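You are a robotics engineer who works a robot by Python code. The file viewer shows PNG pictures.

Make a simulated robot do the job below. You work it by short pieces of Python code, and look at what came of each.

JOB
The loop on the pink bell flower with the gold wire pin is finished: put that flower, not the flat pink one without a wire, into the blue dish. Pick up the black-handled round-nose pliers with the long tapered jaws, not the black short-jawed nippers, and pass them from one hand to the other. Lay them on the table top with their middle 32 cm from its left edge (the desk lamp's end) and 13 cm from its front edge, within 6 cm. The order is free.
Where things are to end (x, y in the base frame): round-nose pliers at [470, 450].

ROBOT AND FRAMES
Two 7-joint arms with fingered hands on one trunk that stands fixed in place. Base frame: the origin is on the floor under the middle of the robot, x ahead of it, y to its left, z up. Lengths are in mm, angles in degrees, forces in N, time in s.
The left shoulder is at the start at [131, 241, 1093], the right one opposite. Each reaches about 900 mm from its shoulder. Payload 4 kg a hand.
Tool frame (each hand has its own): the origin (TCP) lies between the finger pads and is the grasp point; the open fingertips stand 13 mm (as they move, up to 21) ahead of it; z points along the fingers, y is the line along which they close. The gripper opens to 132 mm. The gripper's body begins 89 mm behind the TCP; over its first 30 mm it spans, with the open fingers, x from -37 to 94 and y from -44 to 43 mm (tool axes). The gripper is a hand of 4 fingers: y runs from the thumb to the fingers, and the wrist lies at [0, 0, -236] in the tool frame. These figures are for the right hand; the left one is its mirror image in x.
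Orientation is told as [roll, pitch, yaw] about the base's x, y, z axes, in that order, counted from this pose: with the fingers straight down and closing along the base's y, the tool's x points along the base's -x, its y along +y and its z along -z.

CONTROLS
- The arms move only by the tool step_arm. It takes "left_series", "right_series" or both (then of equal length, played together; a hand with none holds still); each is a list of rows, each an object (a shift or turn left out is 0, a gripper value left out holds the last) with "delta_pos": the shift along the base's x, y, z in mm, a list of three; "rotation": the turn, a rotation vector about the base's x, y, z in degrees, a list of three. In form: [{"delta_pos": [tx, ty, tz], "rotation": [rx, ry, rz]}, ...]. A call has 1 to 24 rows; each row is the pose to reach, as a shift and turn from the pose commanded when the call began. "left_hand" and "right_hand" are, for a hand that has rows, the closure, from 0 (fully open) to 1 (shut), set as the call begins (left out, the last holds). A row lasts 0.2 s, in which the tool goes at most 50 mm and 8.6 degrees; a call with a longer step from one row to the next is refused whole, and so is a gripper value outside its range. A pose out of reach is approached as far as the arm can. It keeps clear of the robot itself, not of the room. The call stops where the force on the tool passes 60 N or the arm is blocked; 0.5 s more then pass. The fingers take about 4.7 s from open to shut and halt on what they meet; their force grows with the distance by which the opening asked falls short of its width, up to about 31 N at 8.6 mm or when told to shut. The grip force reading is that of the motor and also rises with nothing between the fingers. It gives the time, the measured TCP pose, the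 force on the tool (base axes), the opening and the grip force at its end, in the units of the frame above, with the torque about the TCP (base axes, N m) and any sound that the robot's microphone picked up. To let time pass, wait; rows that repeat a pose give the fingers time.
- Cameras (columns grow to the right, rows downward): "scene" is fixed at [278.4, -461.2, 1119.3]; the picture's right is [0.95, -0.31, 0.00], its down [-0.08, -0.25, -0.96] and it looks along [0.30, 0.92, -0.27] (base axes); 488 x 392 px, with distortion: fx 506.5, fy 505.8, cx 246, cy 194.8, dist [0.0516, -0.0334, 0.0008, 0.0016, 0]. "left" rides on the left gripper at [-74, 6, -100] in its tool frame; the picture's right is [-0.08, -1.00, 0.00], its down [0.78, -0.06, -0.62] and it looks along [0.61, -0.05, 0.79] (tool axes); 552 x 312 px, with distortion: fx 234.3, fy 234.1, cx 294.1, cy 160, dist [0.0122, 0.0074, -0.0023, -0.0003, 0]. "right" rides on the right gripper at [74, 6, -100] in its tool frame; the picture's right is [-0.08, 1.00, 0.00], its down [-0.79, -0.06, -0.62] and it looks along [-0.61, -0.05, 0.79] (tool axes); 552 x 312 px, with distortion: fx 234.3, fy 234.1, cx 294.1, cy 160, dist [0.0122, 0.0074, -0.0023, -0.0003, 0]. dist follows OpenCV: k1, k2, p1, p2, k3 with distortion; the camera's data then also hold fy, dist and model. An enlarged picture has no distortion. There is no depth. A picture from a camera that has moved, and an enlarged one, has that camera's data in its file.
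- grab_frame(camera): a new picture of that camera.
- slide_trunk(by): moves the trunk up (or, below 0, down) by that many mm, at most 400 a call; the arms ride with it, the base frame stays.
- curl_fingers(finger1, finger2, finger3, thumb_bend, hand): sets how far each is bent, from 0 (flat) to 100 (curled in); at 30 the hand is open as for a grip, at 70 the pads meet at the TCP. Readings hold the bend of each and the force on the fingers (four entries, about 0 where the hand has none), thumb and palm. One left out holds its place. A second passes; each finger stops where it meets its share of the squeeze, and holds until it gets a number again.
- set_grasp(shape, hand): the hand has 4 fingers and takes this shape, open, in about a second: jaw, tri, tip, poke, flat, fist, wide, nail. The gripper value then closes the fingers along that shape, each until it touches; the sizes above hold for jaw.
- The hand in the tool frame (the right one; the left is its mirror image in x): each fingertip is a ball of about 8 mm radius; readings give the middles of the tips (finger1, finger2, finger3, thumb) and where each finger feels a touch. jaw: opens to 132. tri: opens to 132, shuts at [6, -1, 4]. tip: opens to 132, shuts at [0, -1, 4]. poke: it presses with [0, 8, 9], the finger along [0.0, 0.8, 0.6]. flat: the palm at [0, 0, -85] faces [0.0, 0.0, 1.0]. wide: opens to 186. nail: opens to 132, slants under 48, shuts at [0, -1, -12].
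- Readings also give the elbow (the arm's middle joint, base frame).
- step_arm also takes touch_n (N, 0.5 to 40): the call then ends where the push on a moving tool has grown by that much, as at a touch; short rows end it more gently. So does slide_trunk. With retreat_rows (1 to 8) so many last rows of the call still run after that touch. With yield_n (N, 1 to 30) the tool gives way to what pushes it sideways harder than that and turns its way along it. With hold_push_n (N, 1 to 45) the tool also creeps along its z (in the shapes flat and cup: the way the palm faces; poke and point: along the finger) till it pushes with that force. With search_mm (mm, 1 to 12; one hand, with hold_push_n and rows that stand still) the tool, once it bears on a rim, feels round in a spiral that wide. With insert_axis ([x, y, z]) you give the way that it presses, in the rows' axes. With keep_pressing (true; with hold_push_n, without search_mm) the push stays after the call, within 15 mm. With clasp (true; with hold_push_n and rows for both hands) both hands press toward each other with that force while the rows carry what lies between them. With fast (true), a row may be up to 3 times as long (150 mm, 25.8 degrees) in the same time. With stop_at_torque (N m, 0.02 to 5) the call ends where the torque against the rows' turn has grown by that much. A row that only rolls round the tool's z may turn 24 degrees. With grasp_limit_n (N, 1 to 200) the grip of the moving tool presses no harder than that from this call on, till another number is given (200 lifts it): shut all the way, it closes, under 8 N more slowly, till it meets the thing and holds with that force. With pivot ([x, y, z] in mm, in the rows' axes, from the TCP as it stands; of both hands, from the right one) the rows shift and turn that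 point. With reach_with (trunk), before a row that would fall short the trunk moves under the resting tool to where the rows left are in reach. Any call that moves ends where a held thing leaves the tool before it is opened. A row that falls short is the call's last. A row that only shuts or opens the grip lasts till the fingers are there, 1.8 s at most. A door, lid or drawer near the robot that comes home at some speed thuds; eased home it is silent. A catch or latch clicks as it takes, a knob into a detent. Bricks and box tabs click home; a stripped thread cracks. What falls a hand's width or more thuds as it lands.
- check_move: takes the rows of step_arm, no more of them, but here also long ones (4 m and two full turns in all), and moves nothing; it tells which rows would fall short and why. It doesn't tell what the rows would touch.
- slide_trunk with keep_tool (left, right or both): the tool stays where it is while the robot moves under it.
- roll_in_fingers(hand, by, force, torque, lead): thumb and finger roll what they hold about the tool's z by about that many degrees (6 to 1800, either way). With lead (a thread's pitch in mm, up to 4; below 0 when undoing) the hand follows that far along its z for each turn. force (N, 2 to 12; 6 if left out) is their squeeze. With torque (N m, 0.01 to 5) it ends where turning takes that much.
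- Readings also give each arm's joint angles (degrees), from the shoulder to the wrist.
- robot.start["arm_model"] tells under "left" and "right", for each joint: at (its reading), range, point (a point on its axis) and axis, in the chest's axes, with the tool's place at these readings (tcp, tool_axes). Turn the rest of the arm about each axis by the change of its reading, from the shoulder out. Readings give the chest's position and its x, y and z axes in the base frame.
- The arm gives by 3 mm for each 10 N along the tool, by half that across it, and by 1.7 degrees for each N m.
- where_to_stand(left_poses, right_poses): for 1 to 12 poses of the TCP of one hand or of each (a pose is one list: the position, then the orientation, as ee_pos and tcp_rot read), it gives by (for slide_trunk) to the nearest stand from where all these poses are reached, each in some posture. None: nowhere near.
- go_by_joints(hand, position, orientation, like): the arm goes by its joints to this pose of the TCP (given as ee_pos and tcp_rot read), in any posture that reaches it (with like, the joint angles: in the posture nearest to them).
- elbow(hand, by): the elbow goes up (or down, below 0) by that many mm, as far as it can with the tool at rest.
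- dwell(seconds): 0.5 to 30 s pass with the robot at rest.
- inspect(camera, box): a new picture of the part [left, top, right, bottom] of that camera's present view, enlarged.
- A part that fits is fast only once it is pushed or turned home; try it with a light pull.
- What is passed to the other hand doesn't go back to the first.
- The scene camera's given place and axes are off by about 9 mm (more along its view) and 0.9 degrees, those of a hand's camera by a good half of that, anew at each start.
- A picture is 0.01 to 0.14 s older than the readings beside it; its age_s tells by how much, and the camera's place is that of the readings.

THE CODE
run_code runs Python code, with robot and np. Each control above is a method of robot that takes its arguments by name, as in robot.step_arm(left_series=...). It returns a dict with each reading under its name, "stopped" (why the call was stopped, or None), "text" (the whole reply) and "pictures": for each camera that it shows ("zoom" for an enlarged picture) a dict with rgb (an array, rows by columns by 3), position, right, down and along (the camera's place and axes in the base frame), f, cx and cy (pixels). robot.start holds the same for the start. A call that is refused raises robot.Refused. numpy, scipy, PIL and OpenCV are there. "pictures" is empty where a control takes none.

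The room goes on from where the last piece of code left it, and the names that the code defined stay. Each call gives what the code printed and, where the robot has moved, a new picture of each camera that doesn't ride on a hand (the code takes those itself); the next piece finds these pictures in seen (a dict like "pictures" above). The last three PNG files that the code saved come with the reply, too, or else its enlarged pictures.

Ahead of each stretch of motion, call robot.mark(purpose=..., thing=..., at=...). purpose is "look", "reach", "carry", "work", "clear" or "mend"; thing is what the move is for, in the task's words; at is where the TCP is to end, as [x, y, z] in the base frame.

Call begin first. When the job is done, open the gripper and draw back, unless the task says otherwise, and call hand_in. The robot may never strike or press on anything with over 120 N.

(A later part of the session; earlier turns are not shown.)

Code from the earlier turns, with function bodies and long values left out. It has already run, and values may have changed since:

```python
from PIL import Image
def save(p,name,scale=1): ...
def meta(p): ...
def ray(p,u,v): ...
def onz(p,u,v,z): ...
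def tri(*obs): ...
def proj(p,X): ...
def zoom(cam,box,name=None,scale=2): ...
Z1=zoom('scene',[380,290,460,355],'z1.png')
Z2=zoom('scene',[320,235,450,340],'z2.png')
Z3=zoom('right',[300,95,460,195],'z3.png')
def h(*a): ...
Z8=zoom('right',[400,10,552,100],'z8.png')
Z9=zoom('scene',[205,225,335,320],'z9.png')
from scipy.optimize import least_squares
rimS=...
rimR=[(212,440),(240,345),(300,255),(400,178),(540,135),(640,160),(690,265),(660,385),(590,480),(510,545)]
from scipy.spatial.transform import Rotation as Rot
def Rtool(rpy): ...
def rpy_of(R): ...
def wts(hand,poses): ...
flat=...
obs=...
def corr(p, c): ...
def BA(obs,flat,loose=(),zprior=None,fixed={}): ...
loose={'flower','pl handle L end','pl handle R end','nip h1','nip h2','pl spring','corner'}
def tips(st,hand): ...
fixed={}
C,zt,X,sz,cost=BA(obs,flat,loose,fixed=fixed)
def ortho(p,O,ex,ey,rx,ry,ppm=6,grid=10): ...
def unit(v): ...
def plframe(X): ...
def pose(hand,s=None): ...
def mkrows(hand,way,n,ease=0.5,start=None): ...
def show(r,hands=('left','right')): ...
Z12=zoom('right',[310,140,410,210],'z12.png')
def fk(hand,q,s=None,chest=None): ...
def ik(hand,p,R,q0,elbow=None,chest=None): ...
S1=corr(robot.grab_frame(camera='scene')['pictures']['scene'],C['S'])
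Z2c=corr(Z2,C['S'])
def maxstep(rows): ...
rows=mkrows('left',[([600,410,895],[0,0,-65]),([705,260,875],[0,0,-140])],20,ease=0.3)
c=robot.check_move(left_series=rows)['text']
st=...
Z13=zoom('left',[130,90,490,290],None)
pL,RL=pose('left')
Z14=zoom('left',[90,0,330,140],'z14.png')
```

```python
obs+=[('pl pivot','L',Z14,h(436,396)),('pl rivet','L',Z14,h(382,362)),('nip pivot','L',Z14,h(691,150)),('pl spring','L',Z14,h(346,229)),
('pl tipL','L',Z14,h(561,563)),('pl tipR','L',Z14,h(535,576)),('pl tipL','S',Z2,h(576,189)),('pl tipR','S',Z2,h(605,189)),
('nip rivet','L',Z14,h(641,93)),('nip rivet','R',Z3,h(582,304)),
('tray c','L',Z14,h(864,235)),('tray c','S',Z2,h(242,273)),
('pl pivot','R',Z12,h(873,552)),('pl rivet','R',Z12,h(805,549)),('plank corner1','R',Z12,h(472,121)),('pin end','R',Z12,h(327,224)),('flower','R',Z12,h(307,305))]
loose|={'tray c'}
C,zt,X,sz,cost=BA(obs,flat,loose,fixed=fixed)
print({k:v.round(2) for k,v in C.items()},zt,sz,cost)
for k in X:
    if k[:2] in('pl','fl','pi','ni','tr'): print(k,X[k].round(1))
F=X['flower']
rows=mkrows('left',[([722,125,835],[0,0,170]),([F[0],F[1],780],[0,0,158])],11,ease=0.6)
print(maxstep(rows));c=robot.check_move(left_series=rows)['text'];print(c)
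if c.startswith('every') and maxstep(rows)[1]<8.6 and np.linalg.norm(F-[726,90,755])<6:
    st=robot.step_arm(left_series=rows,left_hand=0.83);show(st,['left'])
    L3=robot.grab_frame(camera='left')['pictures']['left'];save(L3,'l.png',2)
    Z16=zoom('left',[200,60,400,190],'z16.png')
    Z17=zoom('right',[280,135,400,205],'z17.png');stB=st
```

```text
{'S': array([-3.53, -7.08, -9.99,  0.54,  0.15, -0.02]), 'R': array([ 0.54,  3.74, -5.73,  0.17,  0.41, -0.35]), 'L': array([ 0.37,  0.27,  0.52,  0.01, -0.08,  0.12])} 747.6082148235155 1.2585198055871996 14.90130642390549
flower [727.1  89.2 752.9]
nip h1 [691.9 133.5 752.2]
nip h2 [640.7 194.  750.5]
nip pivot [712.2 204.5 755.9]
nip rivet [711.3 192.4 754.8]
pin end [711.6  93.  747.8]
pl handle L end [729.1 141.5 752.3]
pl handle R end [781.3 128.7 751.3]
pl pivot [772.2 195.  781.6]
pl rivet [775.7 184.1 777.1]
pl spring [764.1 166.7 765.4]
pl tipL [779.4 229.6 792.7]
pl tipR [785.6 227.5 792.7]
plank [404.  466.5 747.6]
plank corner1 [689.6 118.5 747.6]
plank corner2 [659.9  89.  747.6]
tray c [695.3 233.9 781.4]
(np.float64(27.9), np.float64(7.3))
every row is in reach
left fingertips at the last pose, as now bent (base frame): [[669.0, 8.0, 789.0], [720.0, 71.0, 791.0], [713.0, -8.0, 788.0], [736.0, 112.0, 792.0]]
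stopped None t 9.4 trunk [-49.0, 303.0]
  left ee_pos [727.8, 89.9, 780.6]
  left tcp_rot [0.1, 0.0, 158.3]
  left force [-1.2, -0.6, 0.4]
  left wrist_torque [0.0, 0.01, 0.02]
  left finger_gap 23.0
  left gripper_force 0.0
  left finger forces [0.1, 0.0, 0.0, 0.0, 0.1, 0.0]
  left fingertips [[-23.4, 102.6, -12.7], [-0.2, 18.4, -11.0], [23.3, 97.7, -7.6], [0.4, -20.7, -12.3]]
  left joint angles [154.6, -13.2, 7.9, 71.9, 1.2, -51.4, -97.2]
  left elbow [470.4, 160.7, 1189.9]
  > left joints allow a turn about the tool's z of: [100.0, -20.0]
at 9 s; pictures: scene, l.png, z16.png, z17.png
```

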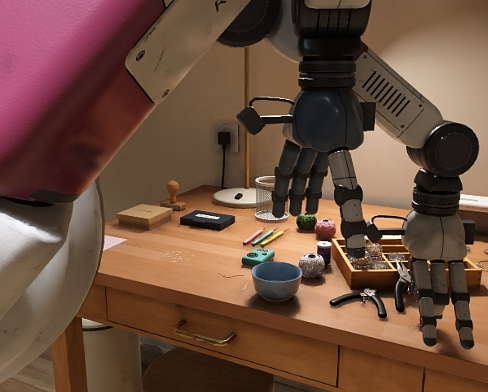

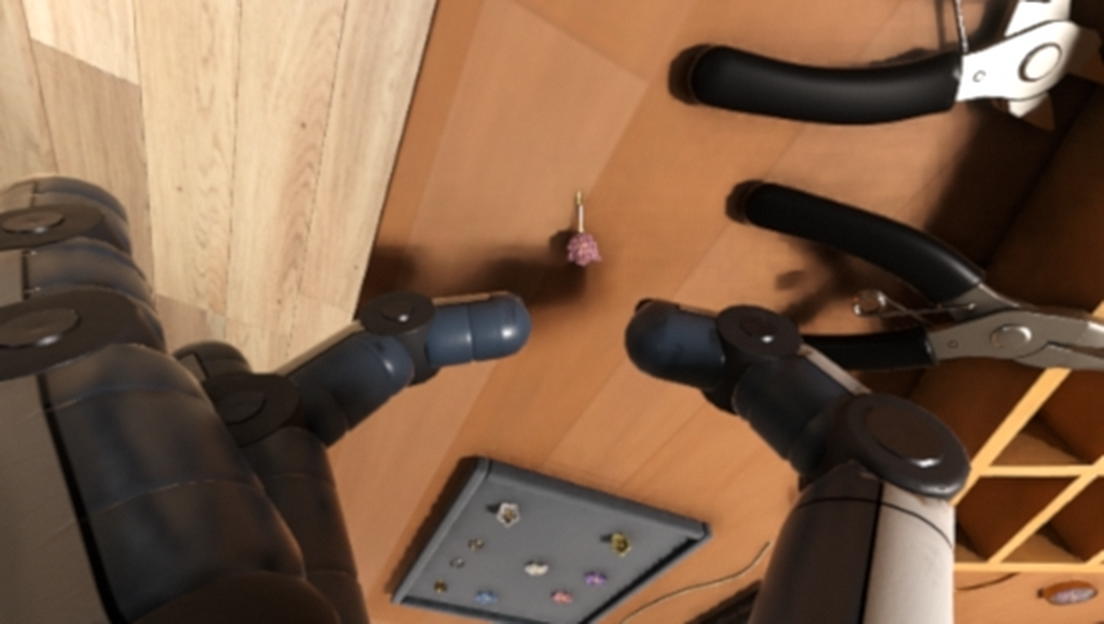

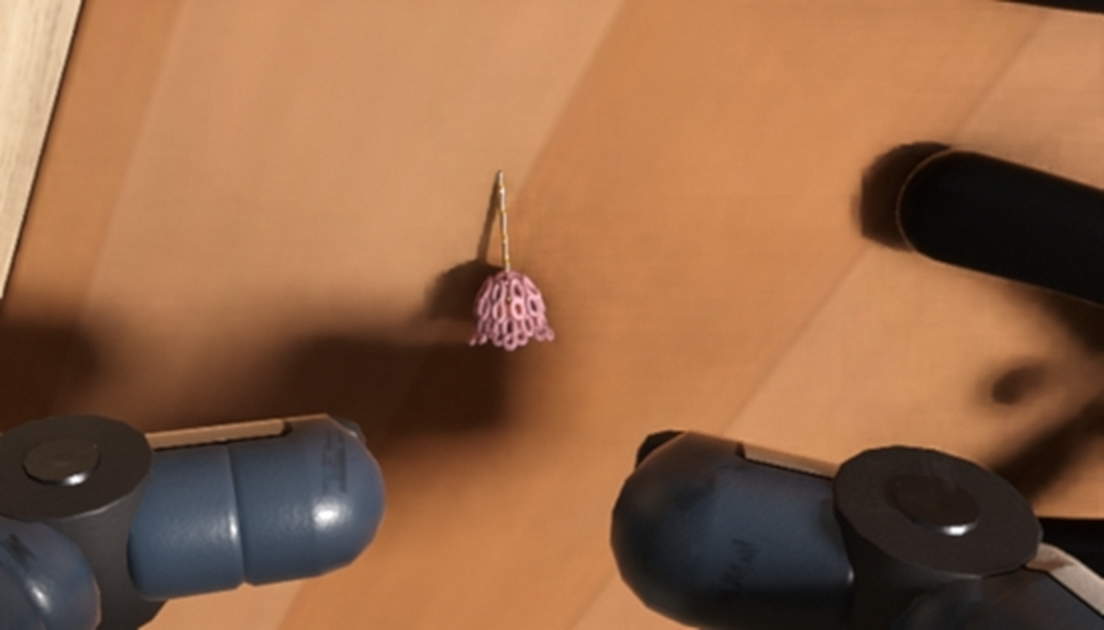

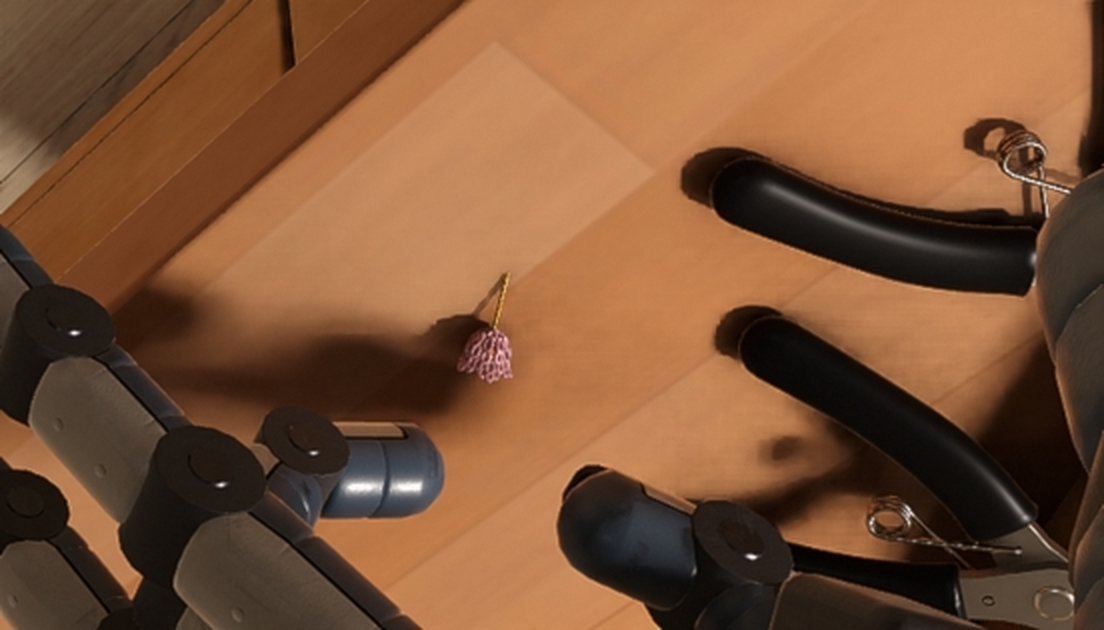

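```python
Z18=zoom('left',[310,10,552,190],'z18.png')
def ballc(p,sil,P,rad):
    rs=np.array([ray(p,*h(*a))[1] for a in sil]);al=np.arcsin(rad/np.linalg.norm(P-p['position']))
    s=least_squares(lambda uv:(np.arccos(rs@ray(p,*uv)[1])-al)*p['f'],proj(p,P)[0]);print('ball',(s.x*2).round(),s.fun.round(1))
    return tuple(s.x)
pL,RL=pose('left');f2=pL+RL@[0,18.8,-11.2];th=pL+RL@[0,-21,-12.7]
obs+=[('bf2','L',Z16,ballc(Z16,[(385,500),(378,465),(374,540),(345,568),(310,579)],f2,8)),('bth','L',Z16,ballc(Z16,[(611,530),(627,480),(619,570),(645,603),(680,620)],th,10)),
('bf2','R',Z17,ballc(Z17,[(444,470),(435,440),(436,497),(412,515)],f2,8)),('bth','R',Z17,ballc(Z17,[(556,522),(567,492),(566,556),(592,580)],th,10))]
fixed['bf2']=(f2,0.7);fixed['bth']=(th,0.7)
obs+=[('flower','L',Z16,h(511,312)),('pin end','L',Z16,h(500,173)),('flower','R',Z17,h(488,355)),('pin end','R',Z17,h(506,273))]
```

```text
ball [304. 498.] [-0.2  0.1  0.1 -0.   0. ]
ball [710. 528.] [ 0.3 -1.1  0.9  0.3 -1.2]
ball [469. 491.] [-6.6  7.4 -6.2  7.6]
ball [613. 526.] [ 0.1  0.1 -0.4  0.3]
at 9 s; pictures: z18.png
```

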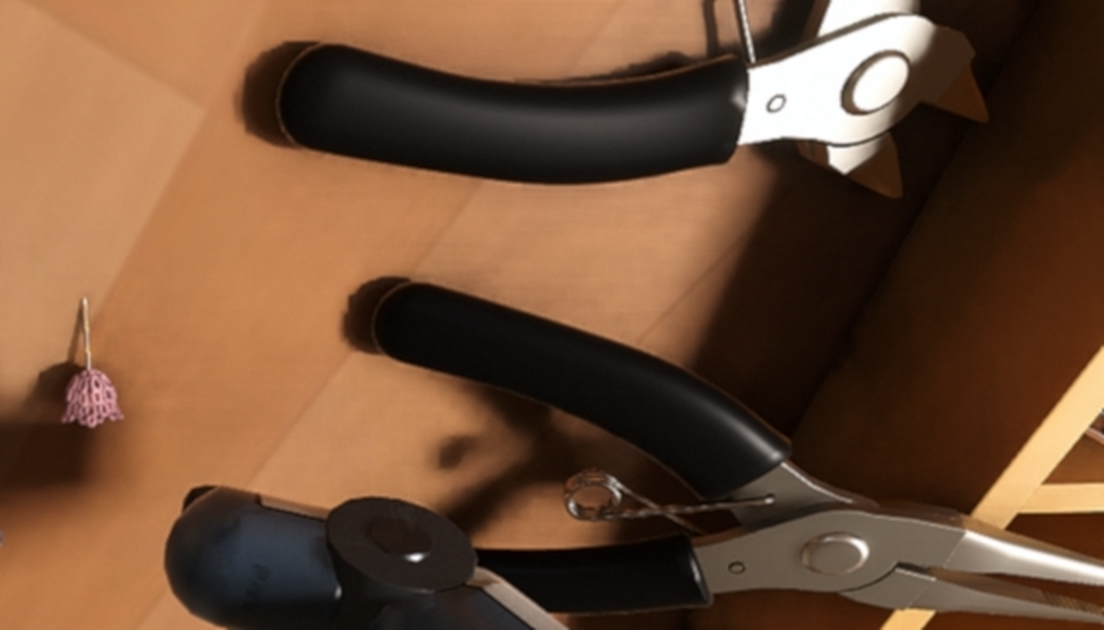

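```python
obs=[o for o in obs if not(o[0]=='bf2' and o[1]=='R')]+[('bf2','R',Z17,h(398,471))]
obs+=[('plank corner1','L',Z18,h(207,108)),('nip rivet','L',Z18,h(776,102)),('nip pivot','L',Z18,h(880,82)),('pl rivet','L',Z18,h(737,568)),('pl pivot','L',Z18,h(837,554)),('pl spring','L',Z18,h(592,494))]
C,zt,X,sz,cost=BA(obs,flat,loose,fixed=fixed)
print({k:v.round(2) for k,v in C.items()},zt,sz,cost)
for k in X:
    if k[:2] in('pl','fl','pi','ni','tr','bf','bt'): print(k,X[k].round(1))
print(f2,th)
for n_,c,p,uv in obs:
    q=corr(p,C[c]);e=(proj(q,X[n_])[0]-uv)*((X[n_]-q['position'])@q['along'])/p['f']
    if np.linalg.norm(e)>0.9: print(n_,c,e.round(1))
F=X['flower'];print('flower in tool',RL.T@(F-pL))
ims=[ortho(corr(Z,C[c]),F,RL[:,0],-RL[:,1],(-20,12),(-16,16),ppm=12,grid=5) for Z,c in((Z16,'L'),(Z17,'R'),(Z1,'S'))]
Image.fromarray(np.hstack(ims)).save('o.png')
```

```text
{'S': array([-0.75, -6.39, -4.79,  0.65, -0.05, -0.06]), 'R': array([ 2.95,  5.23, -5.63,  0.28,  0.4 , -0.55]), 'L': array([ 2.63,  0.28,  0.85, -0.01, -0.24, -0.04])} 749.6141837243599 0.8814637422133998 21.10613732118923
bf2 [720.7  71.6 791.6]
bth [735.4 109.6 793.1]
btn0 [598.3 397.8 765.7]
flower [726.3  91.3 755. ]
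nip h1 [691.1 135.2 754.2]
nip h2 [640.1 195.3 752.4]
nip pivot [710.8 205.7 757.9]
nip rivet [709.9 193.8 756.8]
pin end [710.7  94.9 749.9]
pl handle L end [727.9 143.2 754.3]
pl handle R end [779.8 130.5 753.4]
pl pivot [770.4 196.4 783.5]
pl rivet [774.  185.6 779. ]
pl spring [762.5 168.3 767.3]
pl tipL [777.3 230.8 794.6]
pl tipR [783.5 228.7 794.5]
plank [404.1 465.9 749.6]
plank corner1 [688.9 120.3 749.5]
plank corner2 [659.5  90.8 749.6]
tray c [694.1 234.9 783.3]
[720.85599924  72.45049664 791.83279511] [735.57286576 109.43234913 793.26332876]
flower in tool [-1.90797992 -0.77367547 25.64187649]
at 9 s; pictures: o.png
```

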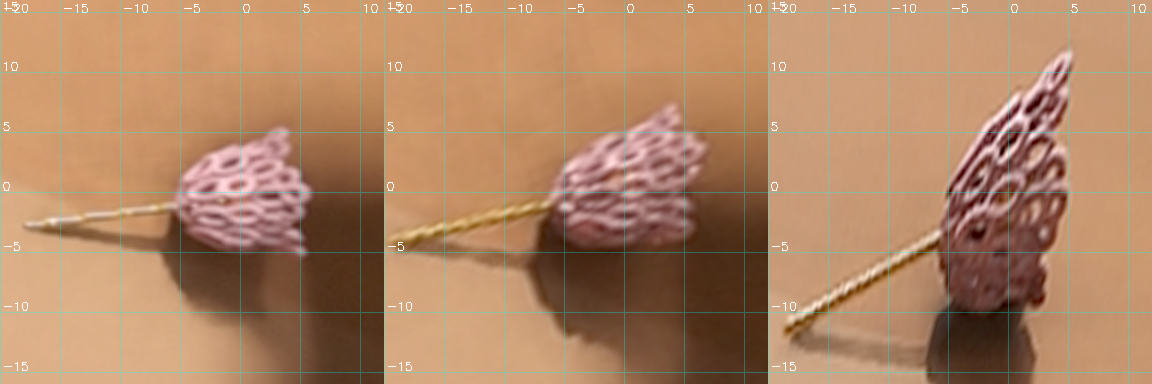

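```python
tgt=F+0.4*RL[:,0];tgt[2]=752
rows=mkrows('left',[([tgt[0],tgt[1],768],RL),(tgt,RL)],4,ease=0.3)
st=robot.step_arm(left_series=rows,touch_n=4);show(st,['left'])
z0={'delta_pos':[0,0,0],'rotation':[0,0,0]}
if st['stopped'] is None:
    st=robot.step_arm(left_series=[z0]*3,hold_push_n=3);show(st,['left'])
Z19=zoom('left',[190,90,430,230],'z19.png')
Z20=zoom('right',[280,135,400,205],'z20.png')
```

```text
stopped None t 10.9 trunk [-49.0, 303.0]
  left ee_pos [726.2, 91.8, 750.7]
  left tcp_rot [0.1, -0.1, 158.3]
  left force [0.0, 0.1, 0.3]
  left wrist_torque [0.01, -0.01, 0.0]
  left finger_gap 23.0
  left gripper_force 0.0
  left finger forces [0.0, 0.0, 0.0, 0.0, 0.0, 0.1]
  left fingertips [[-23.4, 102.6, -12.7], [-0.2, 18.4, -11.0], [23.3, 97.7, -7.6], [0.4, -20.7, -12.3]]
  left joint angles [151.6, -13.2, 7.5, 72.0, 0.6, -48.7, -97.1]
  left elbow [478.3, 159.9, 1175.4]
  > left joints allow a turn about the tool's z of: [100.0, -20.0]
stopped None t 11.8 trunk [-49.0, 303.0]
  left ee_pos [725.8, 93.3, 747.8]
  left tcp_rot [0.2, -0.1, 158.3]
  left force [-1.1, -0.1, -0.2]
  left wrist_torque [0.02, 0.01, 0.03]
  left finger_gap 23.0
  left gripper_force 0.0
  left finger forces [0.0, 0.1, 0.0, 0.0, 0.1, 0.0]
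  left fingertips [[-23.4, 102.6, -12.7], [-0.2, 18.4, -11.0], [23.1, 97.0, -8.1], [0.4, -20.7, -12.3]]
  left joint angles [151.2, -13.2, 7.5, 71.9, 0.6, -48.4, -97.1]
  left elbow [480.2, 156.6, 1169.8]
  > left_mean force: [0.08, 0.11, -0.26]
  > right_mean force: [0.39, 0.1, -0.19]
  > left joints allow a turn about the tool's z of: [100.0, -20.0]
at 12 s; pictures: scene, z19.png, z20.png
```

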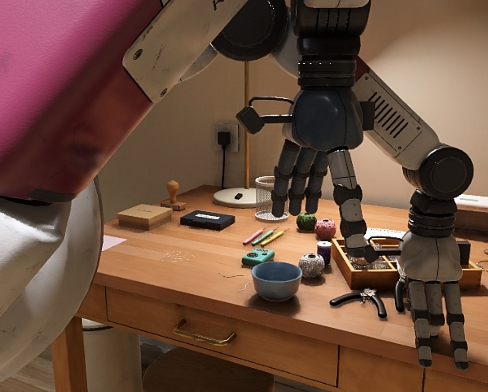

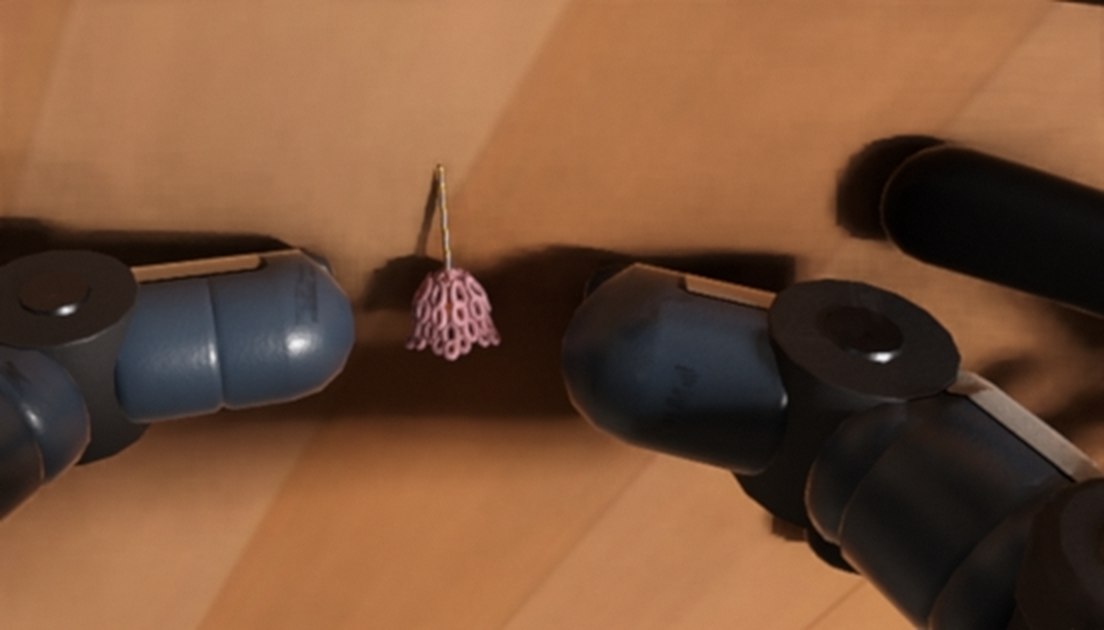

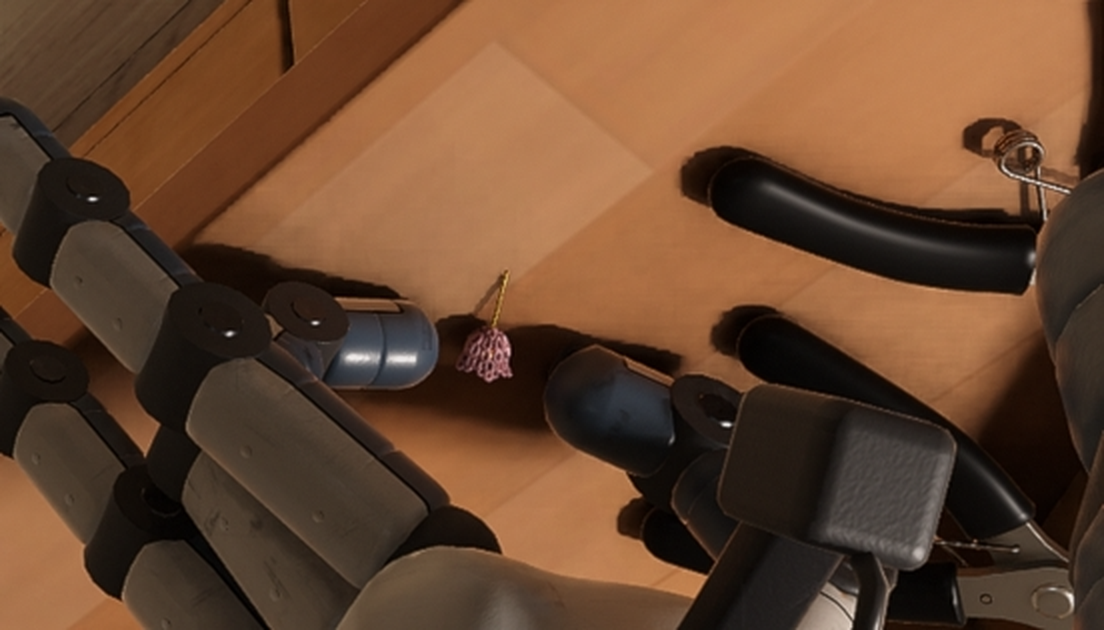

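```python
d=0.8*RL[:,1]
st=robot.step_arm(left_series=[{'delta_pos':[float(d[0]),float(d[1]),-1.0]}]*4,hold_push_n=3);show(st,['left'])
if st['left_mean force'][2]>1.0 or st['left_force'][2]>1.8:
    st=robot.step_arm(left_series=[z0]*6,left_hand=1.0,grasp_limit_n=5,hold_push_n=3);show(st,['left'])
Z19=zoom('left',[190,90,430,230],'z19.png')
Z20=zoom('right',[280,135,400,205],'z20.png')
```

```text
stopped None t 13.1 trunk [-49.0, 303.0]
  left ee_pos [725.8, 91.4, 747.2]
  left tcp_rot [0.1, 0.0, 158.3]
  left force [0.5, 0.1, 4.9]
  left wrist_torque [0.02, -0.05, 0.0]
  left finger_gap 23.3
  left gripper_force 0.1
  left finger forces [0.0, 2.5, 0.0, 0.0, 2.3, 0.0]
  left fingertips [[-23.4, 102.6, -12.7], [-0.2, 18.4, -11.0], [22.9, 102.2, -9.6], [0.3, -21.0, -13.3]]
  left joint angles [151.1, -13.3, 7.5, 71.8, 0.5, -48.2, -96.9]
  left elbow [480.6, 159.5, 1170.5]
  > left_mean force: [-0.24, 0.38, 4.35]
  > left_touch: [-, [0.1, 16.3, -2.9], -, [-0.4, -21.8, -3.2]]
  > right_mean force: [-0.18, 0.06, 0.19]
  > left joints allow a turn about the tool's z of: [100.0, -20.0]
stopped None t 15.6 trunk [-49.0, 303.0]
  left ee_pos [725.9, 91.4, 747.1]
  left tcp_rot [0.1, 0.0, 158.3]
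  left force [-0.1, 0.2, 2.9]
  left wrist_torque [-0.02, 0.02, 0.02]
  left finger_gap 6.1
  left gripper_force 5.0
  left finger forces [0.0, 2.9, 0.7, 0.1, 5.0, 0.0]
  left fingertips [[-23.0, 82.0, 2.3], [-0.2, 9.5, -13.1], [22.4, 85.9, 0.9], [0.1, -13.7, -13.1]]
  left joint angles [151.0, -13.3, 7.5, 71.8, 0.5, -48.3, -97.0]
  left elbow [480.6, 161.8, 1169.9]
  > left_mean force: [0.35, 0.46, 2.39]
  > left_touch: [-, [-1.3, 1.4, -11.9], [24.7, 73.7, -2.8], [0.6, -9.6, -6.5]]
  > right_mean force: [0.41, -0.17, 0.21]
  > left joints allow a turn about the tool's z of: [100.0, -20.0]
at 16 s; pictures: scene, z19.png, z20.png
```

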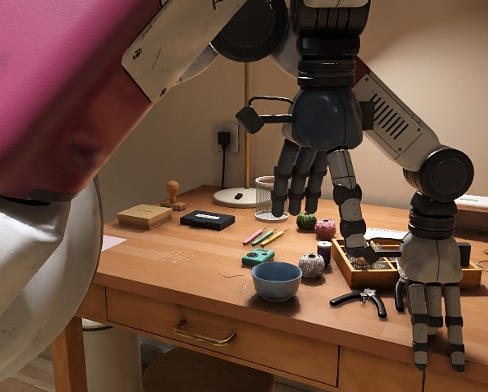

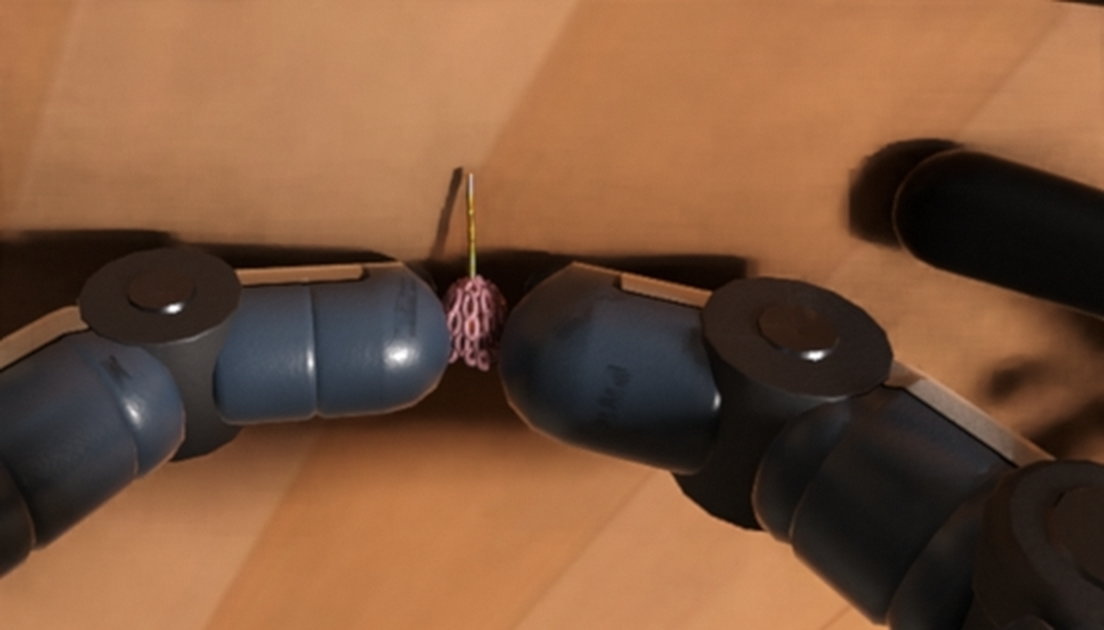

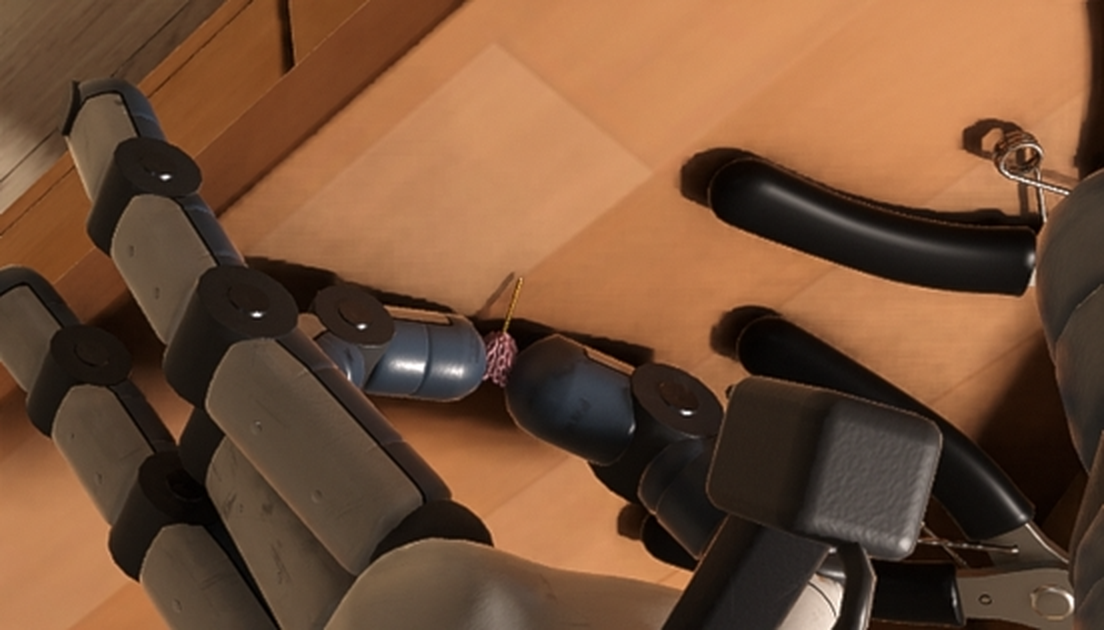

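```python
robot.mark(purpose='carry',thing='pink bell flower with the gold wire pin',at=[566,255,795])
st=robot.step_arm(left_series=[{'delta_pos':[0,0,8.0*i],'rotation':[0,0,0]} for i in range(1,6)]);show(st,['left'])
Z19=zoom('left',[190,90,430,230],'z19.png')
def dishfit(views):
    def f(x):
        r=[]
        for p,rim in views:
            P=np.array([onz(p,*h(*a_),x[2])[:2] for a_ in rim]);r+=list(np.linalg.norm(P-x[:2],axis=1)-x[3])
        return r
    s=least_squares(f,[566,254,792,42]);return s.x.round(1),np.std(s.fun).round(2)
dviews=[(corr(Z9,C['S']),rimS),(corr(Z8,C['R']),rimR)]
print(dishfit(dviews))
print(robot.check_move(left_series=mkrows('left',[([690,125,825],[0,0,158]),([585,235,830],[0,0,158]),([566,255,795],[0,0,158])],12))['text'])
```

```text
stopped None t 17.0 trunk [-49.0, 303.0]
  left ee_pos [726.5, 92.5, 786.2]
  left tcp_rot [0.2, 0.0, 158.3]
  left force [-0.2, 0.5, -0.9]
  left wrist_torque [0.02, 0.03, 0.0]
  left finger_gap 2.9
  left gripper_force 4.9
  left finger forces [0.1, 3.4, 0.1, 0.0, 2.7, 0.0]
  left fingertips [[-22.4, 81.8, 2.0], [0.0, 8.5, -10.8], [22.8, 87.0, -0.8], [0.0, -12.3, -13.1]]
  left joint angles [155.2, -12.6, 8.5, 72.3, 0.4, -51.9, -96.9]
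  left elbow [470.3, 162.0, 1193.0]
  > left_touch: [-, [0.3, 3.0, -9.5], -, [0.8, -6.1, -9.9]]
  > left joints allow a turn about the tool's z of: [100.0, -20.0]
(array([566.7, 255.2, 791.7,  42.4]), np.float64(0.33))
every row is in reach
left fingertips at the last pose, as now bent (base frame): [[514.0, 187.0, 793.0], [563.0, 247.0, 805.0], [554.0, 165.0, 794.0], [571.0, 266.0, 807.0]]
at 17 s; pictures: scene, z19.png
```

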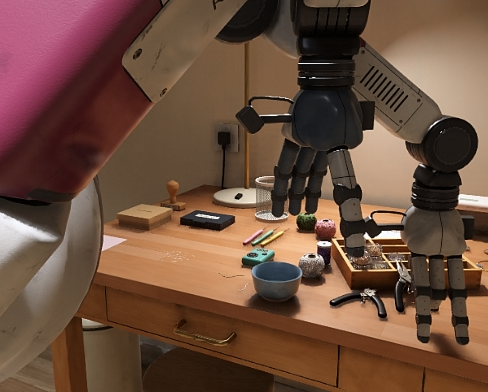

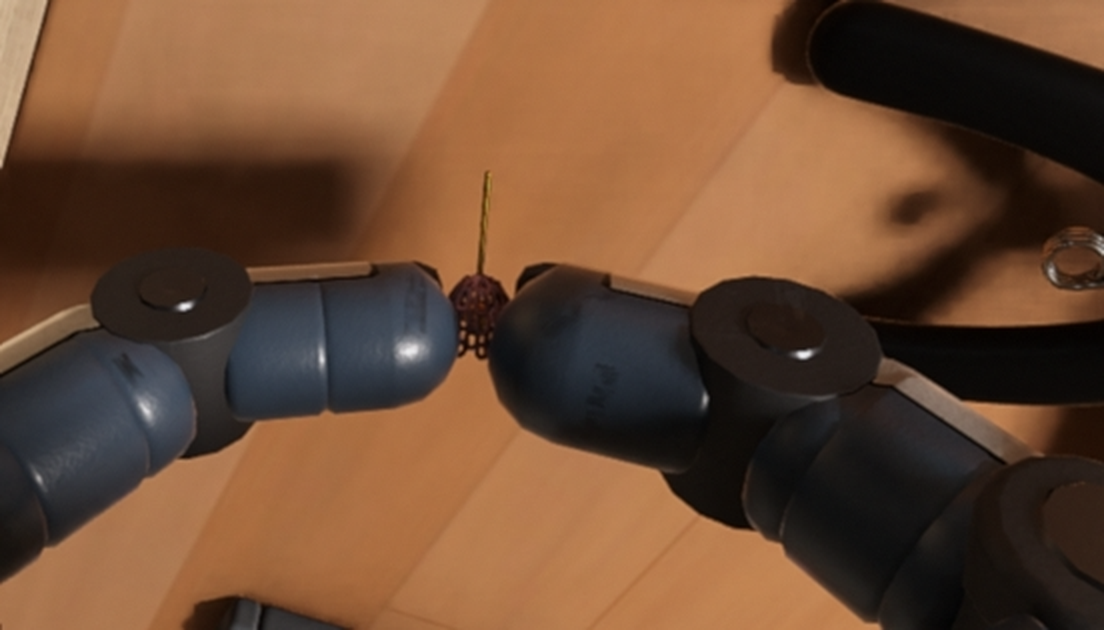

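```python
rows=mkrows('left',[([692,125,822],[0,0,158.3]),([588,232,824],[0,0,158.3]),([566,253.4,794],[0,0,158.3])],15,ease=0.9)
print(maxstep(rows))
st=robot.step_arm(left_series=rows);show(st,['left'])
Z21=zoom('left',[140,30,480,225],'z21.png')
Z22=zoom('scene',[215,215,345,320],'z22.png')
```

```text
(np.float64(26.2), np.float64(0.1))
stopped None t 20.5 trunk [-49.0, 303.0]
  left ee_pos [566.6, 251.3, 792.4]
  left tcp_rot [0.2, -0.5, 158.3]
  left force [-0.8, -0.1, 0.0]
  left wrist_torque [0.01, -0.02, 0.04]
  left finger_gap 3.0
  left gripper_force 5.8
  left finger forces [0.2, 3.3, 0.0, 0.1, 2.9, 0.0]
  left fingertips [[-22.4, 81.8, 2.0], [0.0, 8.5, -10.8], [22.8, 87.0, -0.8], [0.0, -12.3, -13.1]]
  left joint angles [165.4, 39.7, 31.3, 118.4, -67.4, -54.6, -58.5]
  left elbow [386.6, 450.4, 1201.8]
  > left_touch: [-, [-0.2, 2.1, -10.0], -, [1.9, -6.8, -9.9]]
  > left joints allow a turn about the tool's z of: [120.0, -230.0]
at 20 s; pictures: scene, z21.png, z22.png
```

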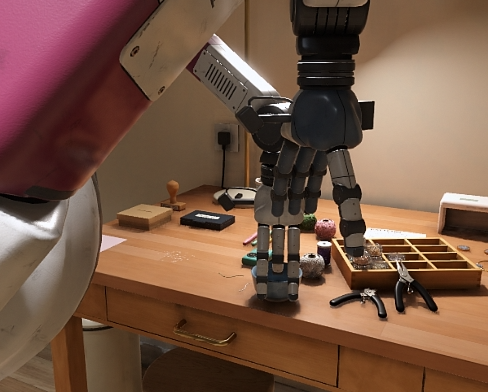

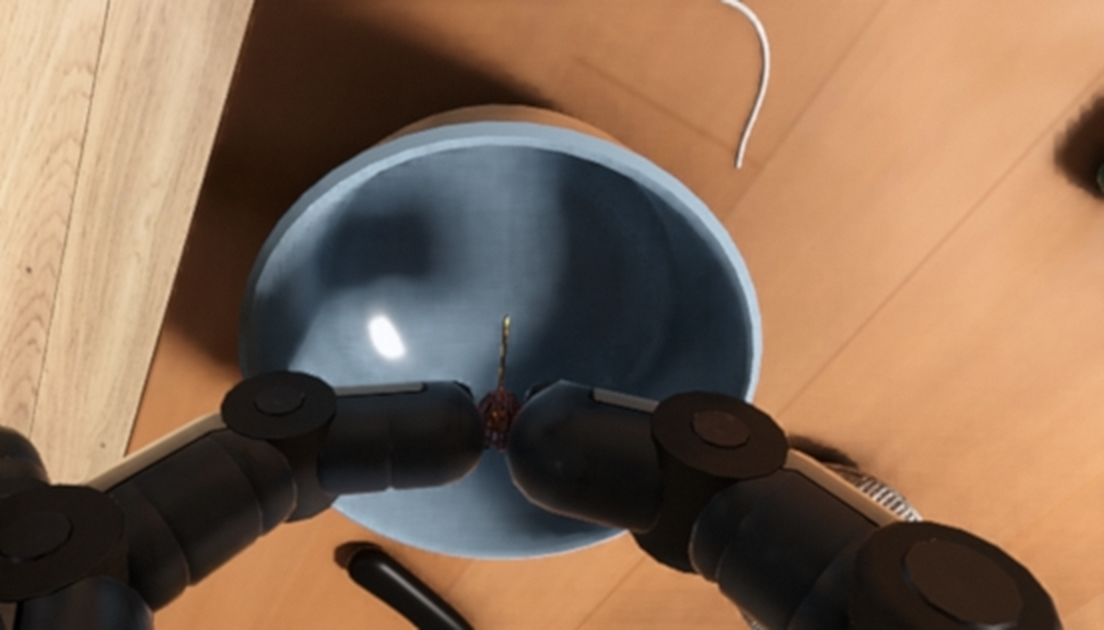

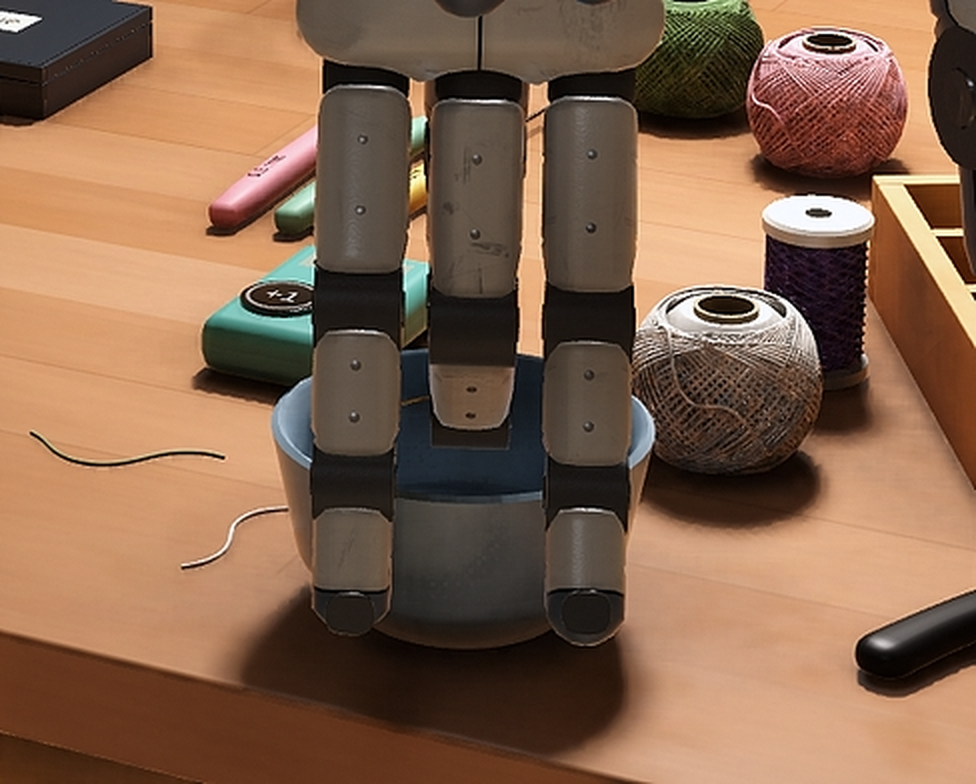

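```python
robot.mark(purpose='clear',thing='pink bell flower with the gold wire pin',at=[566,252,790])
st=robot.step_arm(left_series=[{'delta_pos':[0,0,-2.5],'rotation':[0,0,0]}]*4,left_hand=0.85);show(st,['left'])
Z21=zoom('left',[140,30,480,225],'z21.png')
```

```text
stopped None t 21.7 trunk [-49.0, 303.0]
  left ee_pos [567.1, 253.4, 790.3]
  left tcp_rot [0.2, -0.5, 158.3]
  left force [0.1, 0.9, 1.0]
  left wrist_torque [0.01, -0.02, 0.02]
  left finger_gap 18.0
  left gripper_force 0.0
  left finger forces [0.0, 0.0, 0.1, 0.0, 0.1, 0.0]
  left fingertips [[-23.5, 97.3, -8.2], [-0.1, 16.2, -10.1], [22.7, 96.2, -7.9], [-0.1, -18.7, -13.7]]
  left joint angles [164.6, 40.9, 32.6, 118.6, -68.7, -55.8, -57.6]
  left elbow [385.2, 453.6, 1198.9]
  > left_mean force: [0.01, 0.17, 0.43]
  > right_mean force: [0.23, 0.14, -0.1]
  > left joints allow a turn about the tool's z of: [120.0, -230.0]
at 22 s; pictures: scene, z21.png
```

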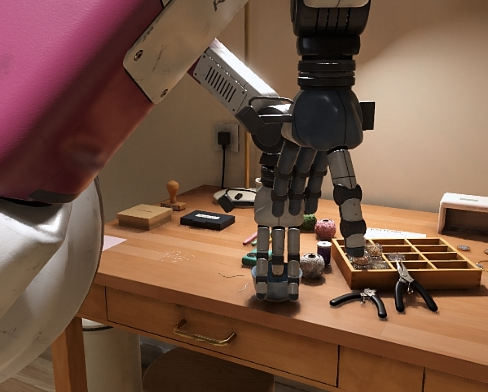

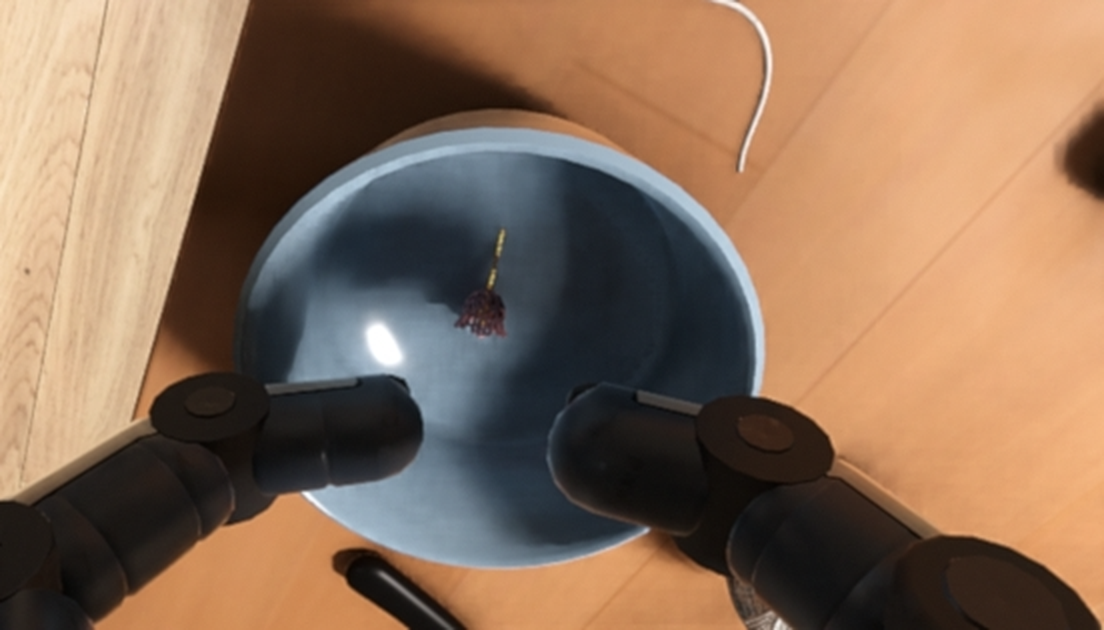

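```python
E=(X['pl handle L end']+X['pl handle R end'])/2;E[2]=754.3;T_=(X['pl tipL']+X['pl tipR'])/2
a=unit(T_-E);w=unit(np.cross([0,0,1],a));n=np.cross(a,w)
O=X['pl pivot']-n*((X['pl pivot']-E)@n)
PF=np.stack([a,w,n],1);print(O,PF.T,np.degrees(np.arcsin(a[2])))
for k in X:
    if k[:3] in('pl ','nip'): print(k,(PF.T@(X[k]-O)).round(1))
i1=ortho(corr(Z14,C['L']),O,a,w,(-90,50),(-45,70),ppm=5);i2=ortho(corr(Z18,C['L']),O,a,w,(-90,50),(-45,70),ppm=5)
i3=ortho(corr(Z2,C['S']),O,a,w,(-90,50),(-45,70),ppm=5);i4=ortho(corr(Z12,C['R']),O,a,w,(-90,50),(-45,70),ppm=5)
Image.fromarray(np.vstack([np.hstack([i1,i2]),np.hstack([i3,i4])])).save('o.png')
qR=np.array(st['right_joint angles'])
for extra in (-5,0,5,10):
    RG=Rot.from_rotvec(-np.radians(extra)*w).as_matrix()@Rot.from_rotvec(np.radians(-10)*n).as_matrix()@np.stack([-a,w,-n],1)
    G=O-42*a+13*n
    print(extra,G.round(1),rpy_of(RG).round(1),wts('right',[[*G,*rpy_of(RG)]]),ik('right',G,RG,qR,np.array([400,-250,1200])))
    print(robot.check_move(right_series=mkrows('right',[(G+70*n,RG),(G,RG)],16))['text'].split('\n')[0])
```

```text
[770.73766916 197.60695844 780.58362529] [[ 0.2541648   0.8873074   0.38481923]
 [-0.96133816  0.27537055  0.        ]
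 [-0.10596788 -0.36994141  0.92299196]] 22.632518072707974
nip h1 [-85.8  59.4   7.2]
nip h2 [-46.1 125.  -11.3]
nip pivot [-16.8  59.8 -17.6]
nip rivet [-28.   57.4 -14.1]
pl handle L end [-69.3  26.2   0.4]
pl handle R end [-67.7 -27.2  -1.2]
pl pivot [ 0.  -0.   3.2]
pl rivet [-10.4  -6.4   2.6]
pl spring [-33.2  -0.2  -0.5]
pl tipL [36.5  2.8 -0. ]
pl tipR [36.2 -3.8  0. ]
-5 [758.7 155.5 776.4] [  3.2 -17.4  63.5] by: None (array([ 132.4,  -20.8,   38.7,   33.8,  -24. ,  -59. , -118.3]), 0.2, array([ 491., -101., 1069.]))
right hand would fall short: row 16 (row 16: the arm would meet the robot's body; short by 9.0 mm and 0.0 degrees; no clear posture reaches the last pose from here; it does with the tool turned by [14.0, -6.0, -1.0] degrees about the base axes; with reach_with the robot looks for a place from which the rows are in reach)
0 [758.7 155.5 776.4] [  4.1 -22.3  63.2] by: None (array([ 135.6,  -17.1,   38.3,   43.4,  -19.7,  -49.9, -120.2]), 0.1, array([ 496., -122., 1089.]))
every row is in reach
5 [758.7 155.5 776.4] [  5.2 -27.2  62.8] by: 0.0 (array([ 137.7,  -14.4,   37.1,   50.4,  -13.9,  -42.1, -124.4]), 0.1, array([ 499., -137., 1101.]))
every row is in reach
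10 [758.7 155.5 776.4] [  6.3 -32.1  62.2] by: 0.0 (array([ 139.1,  -12.4,   35.6,   55.8,   -5.8,  -35.3, -131.3]), 0.1, array([ 500., -150., 1110.]))
every row is in reach
at 22 s; pictures: scene, o.png
```

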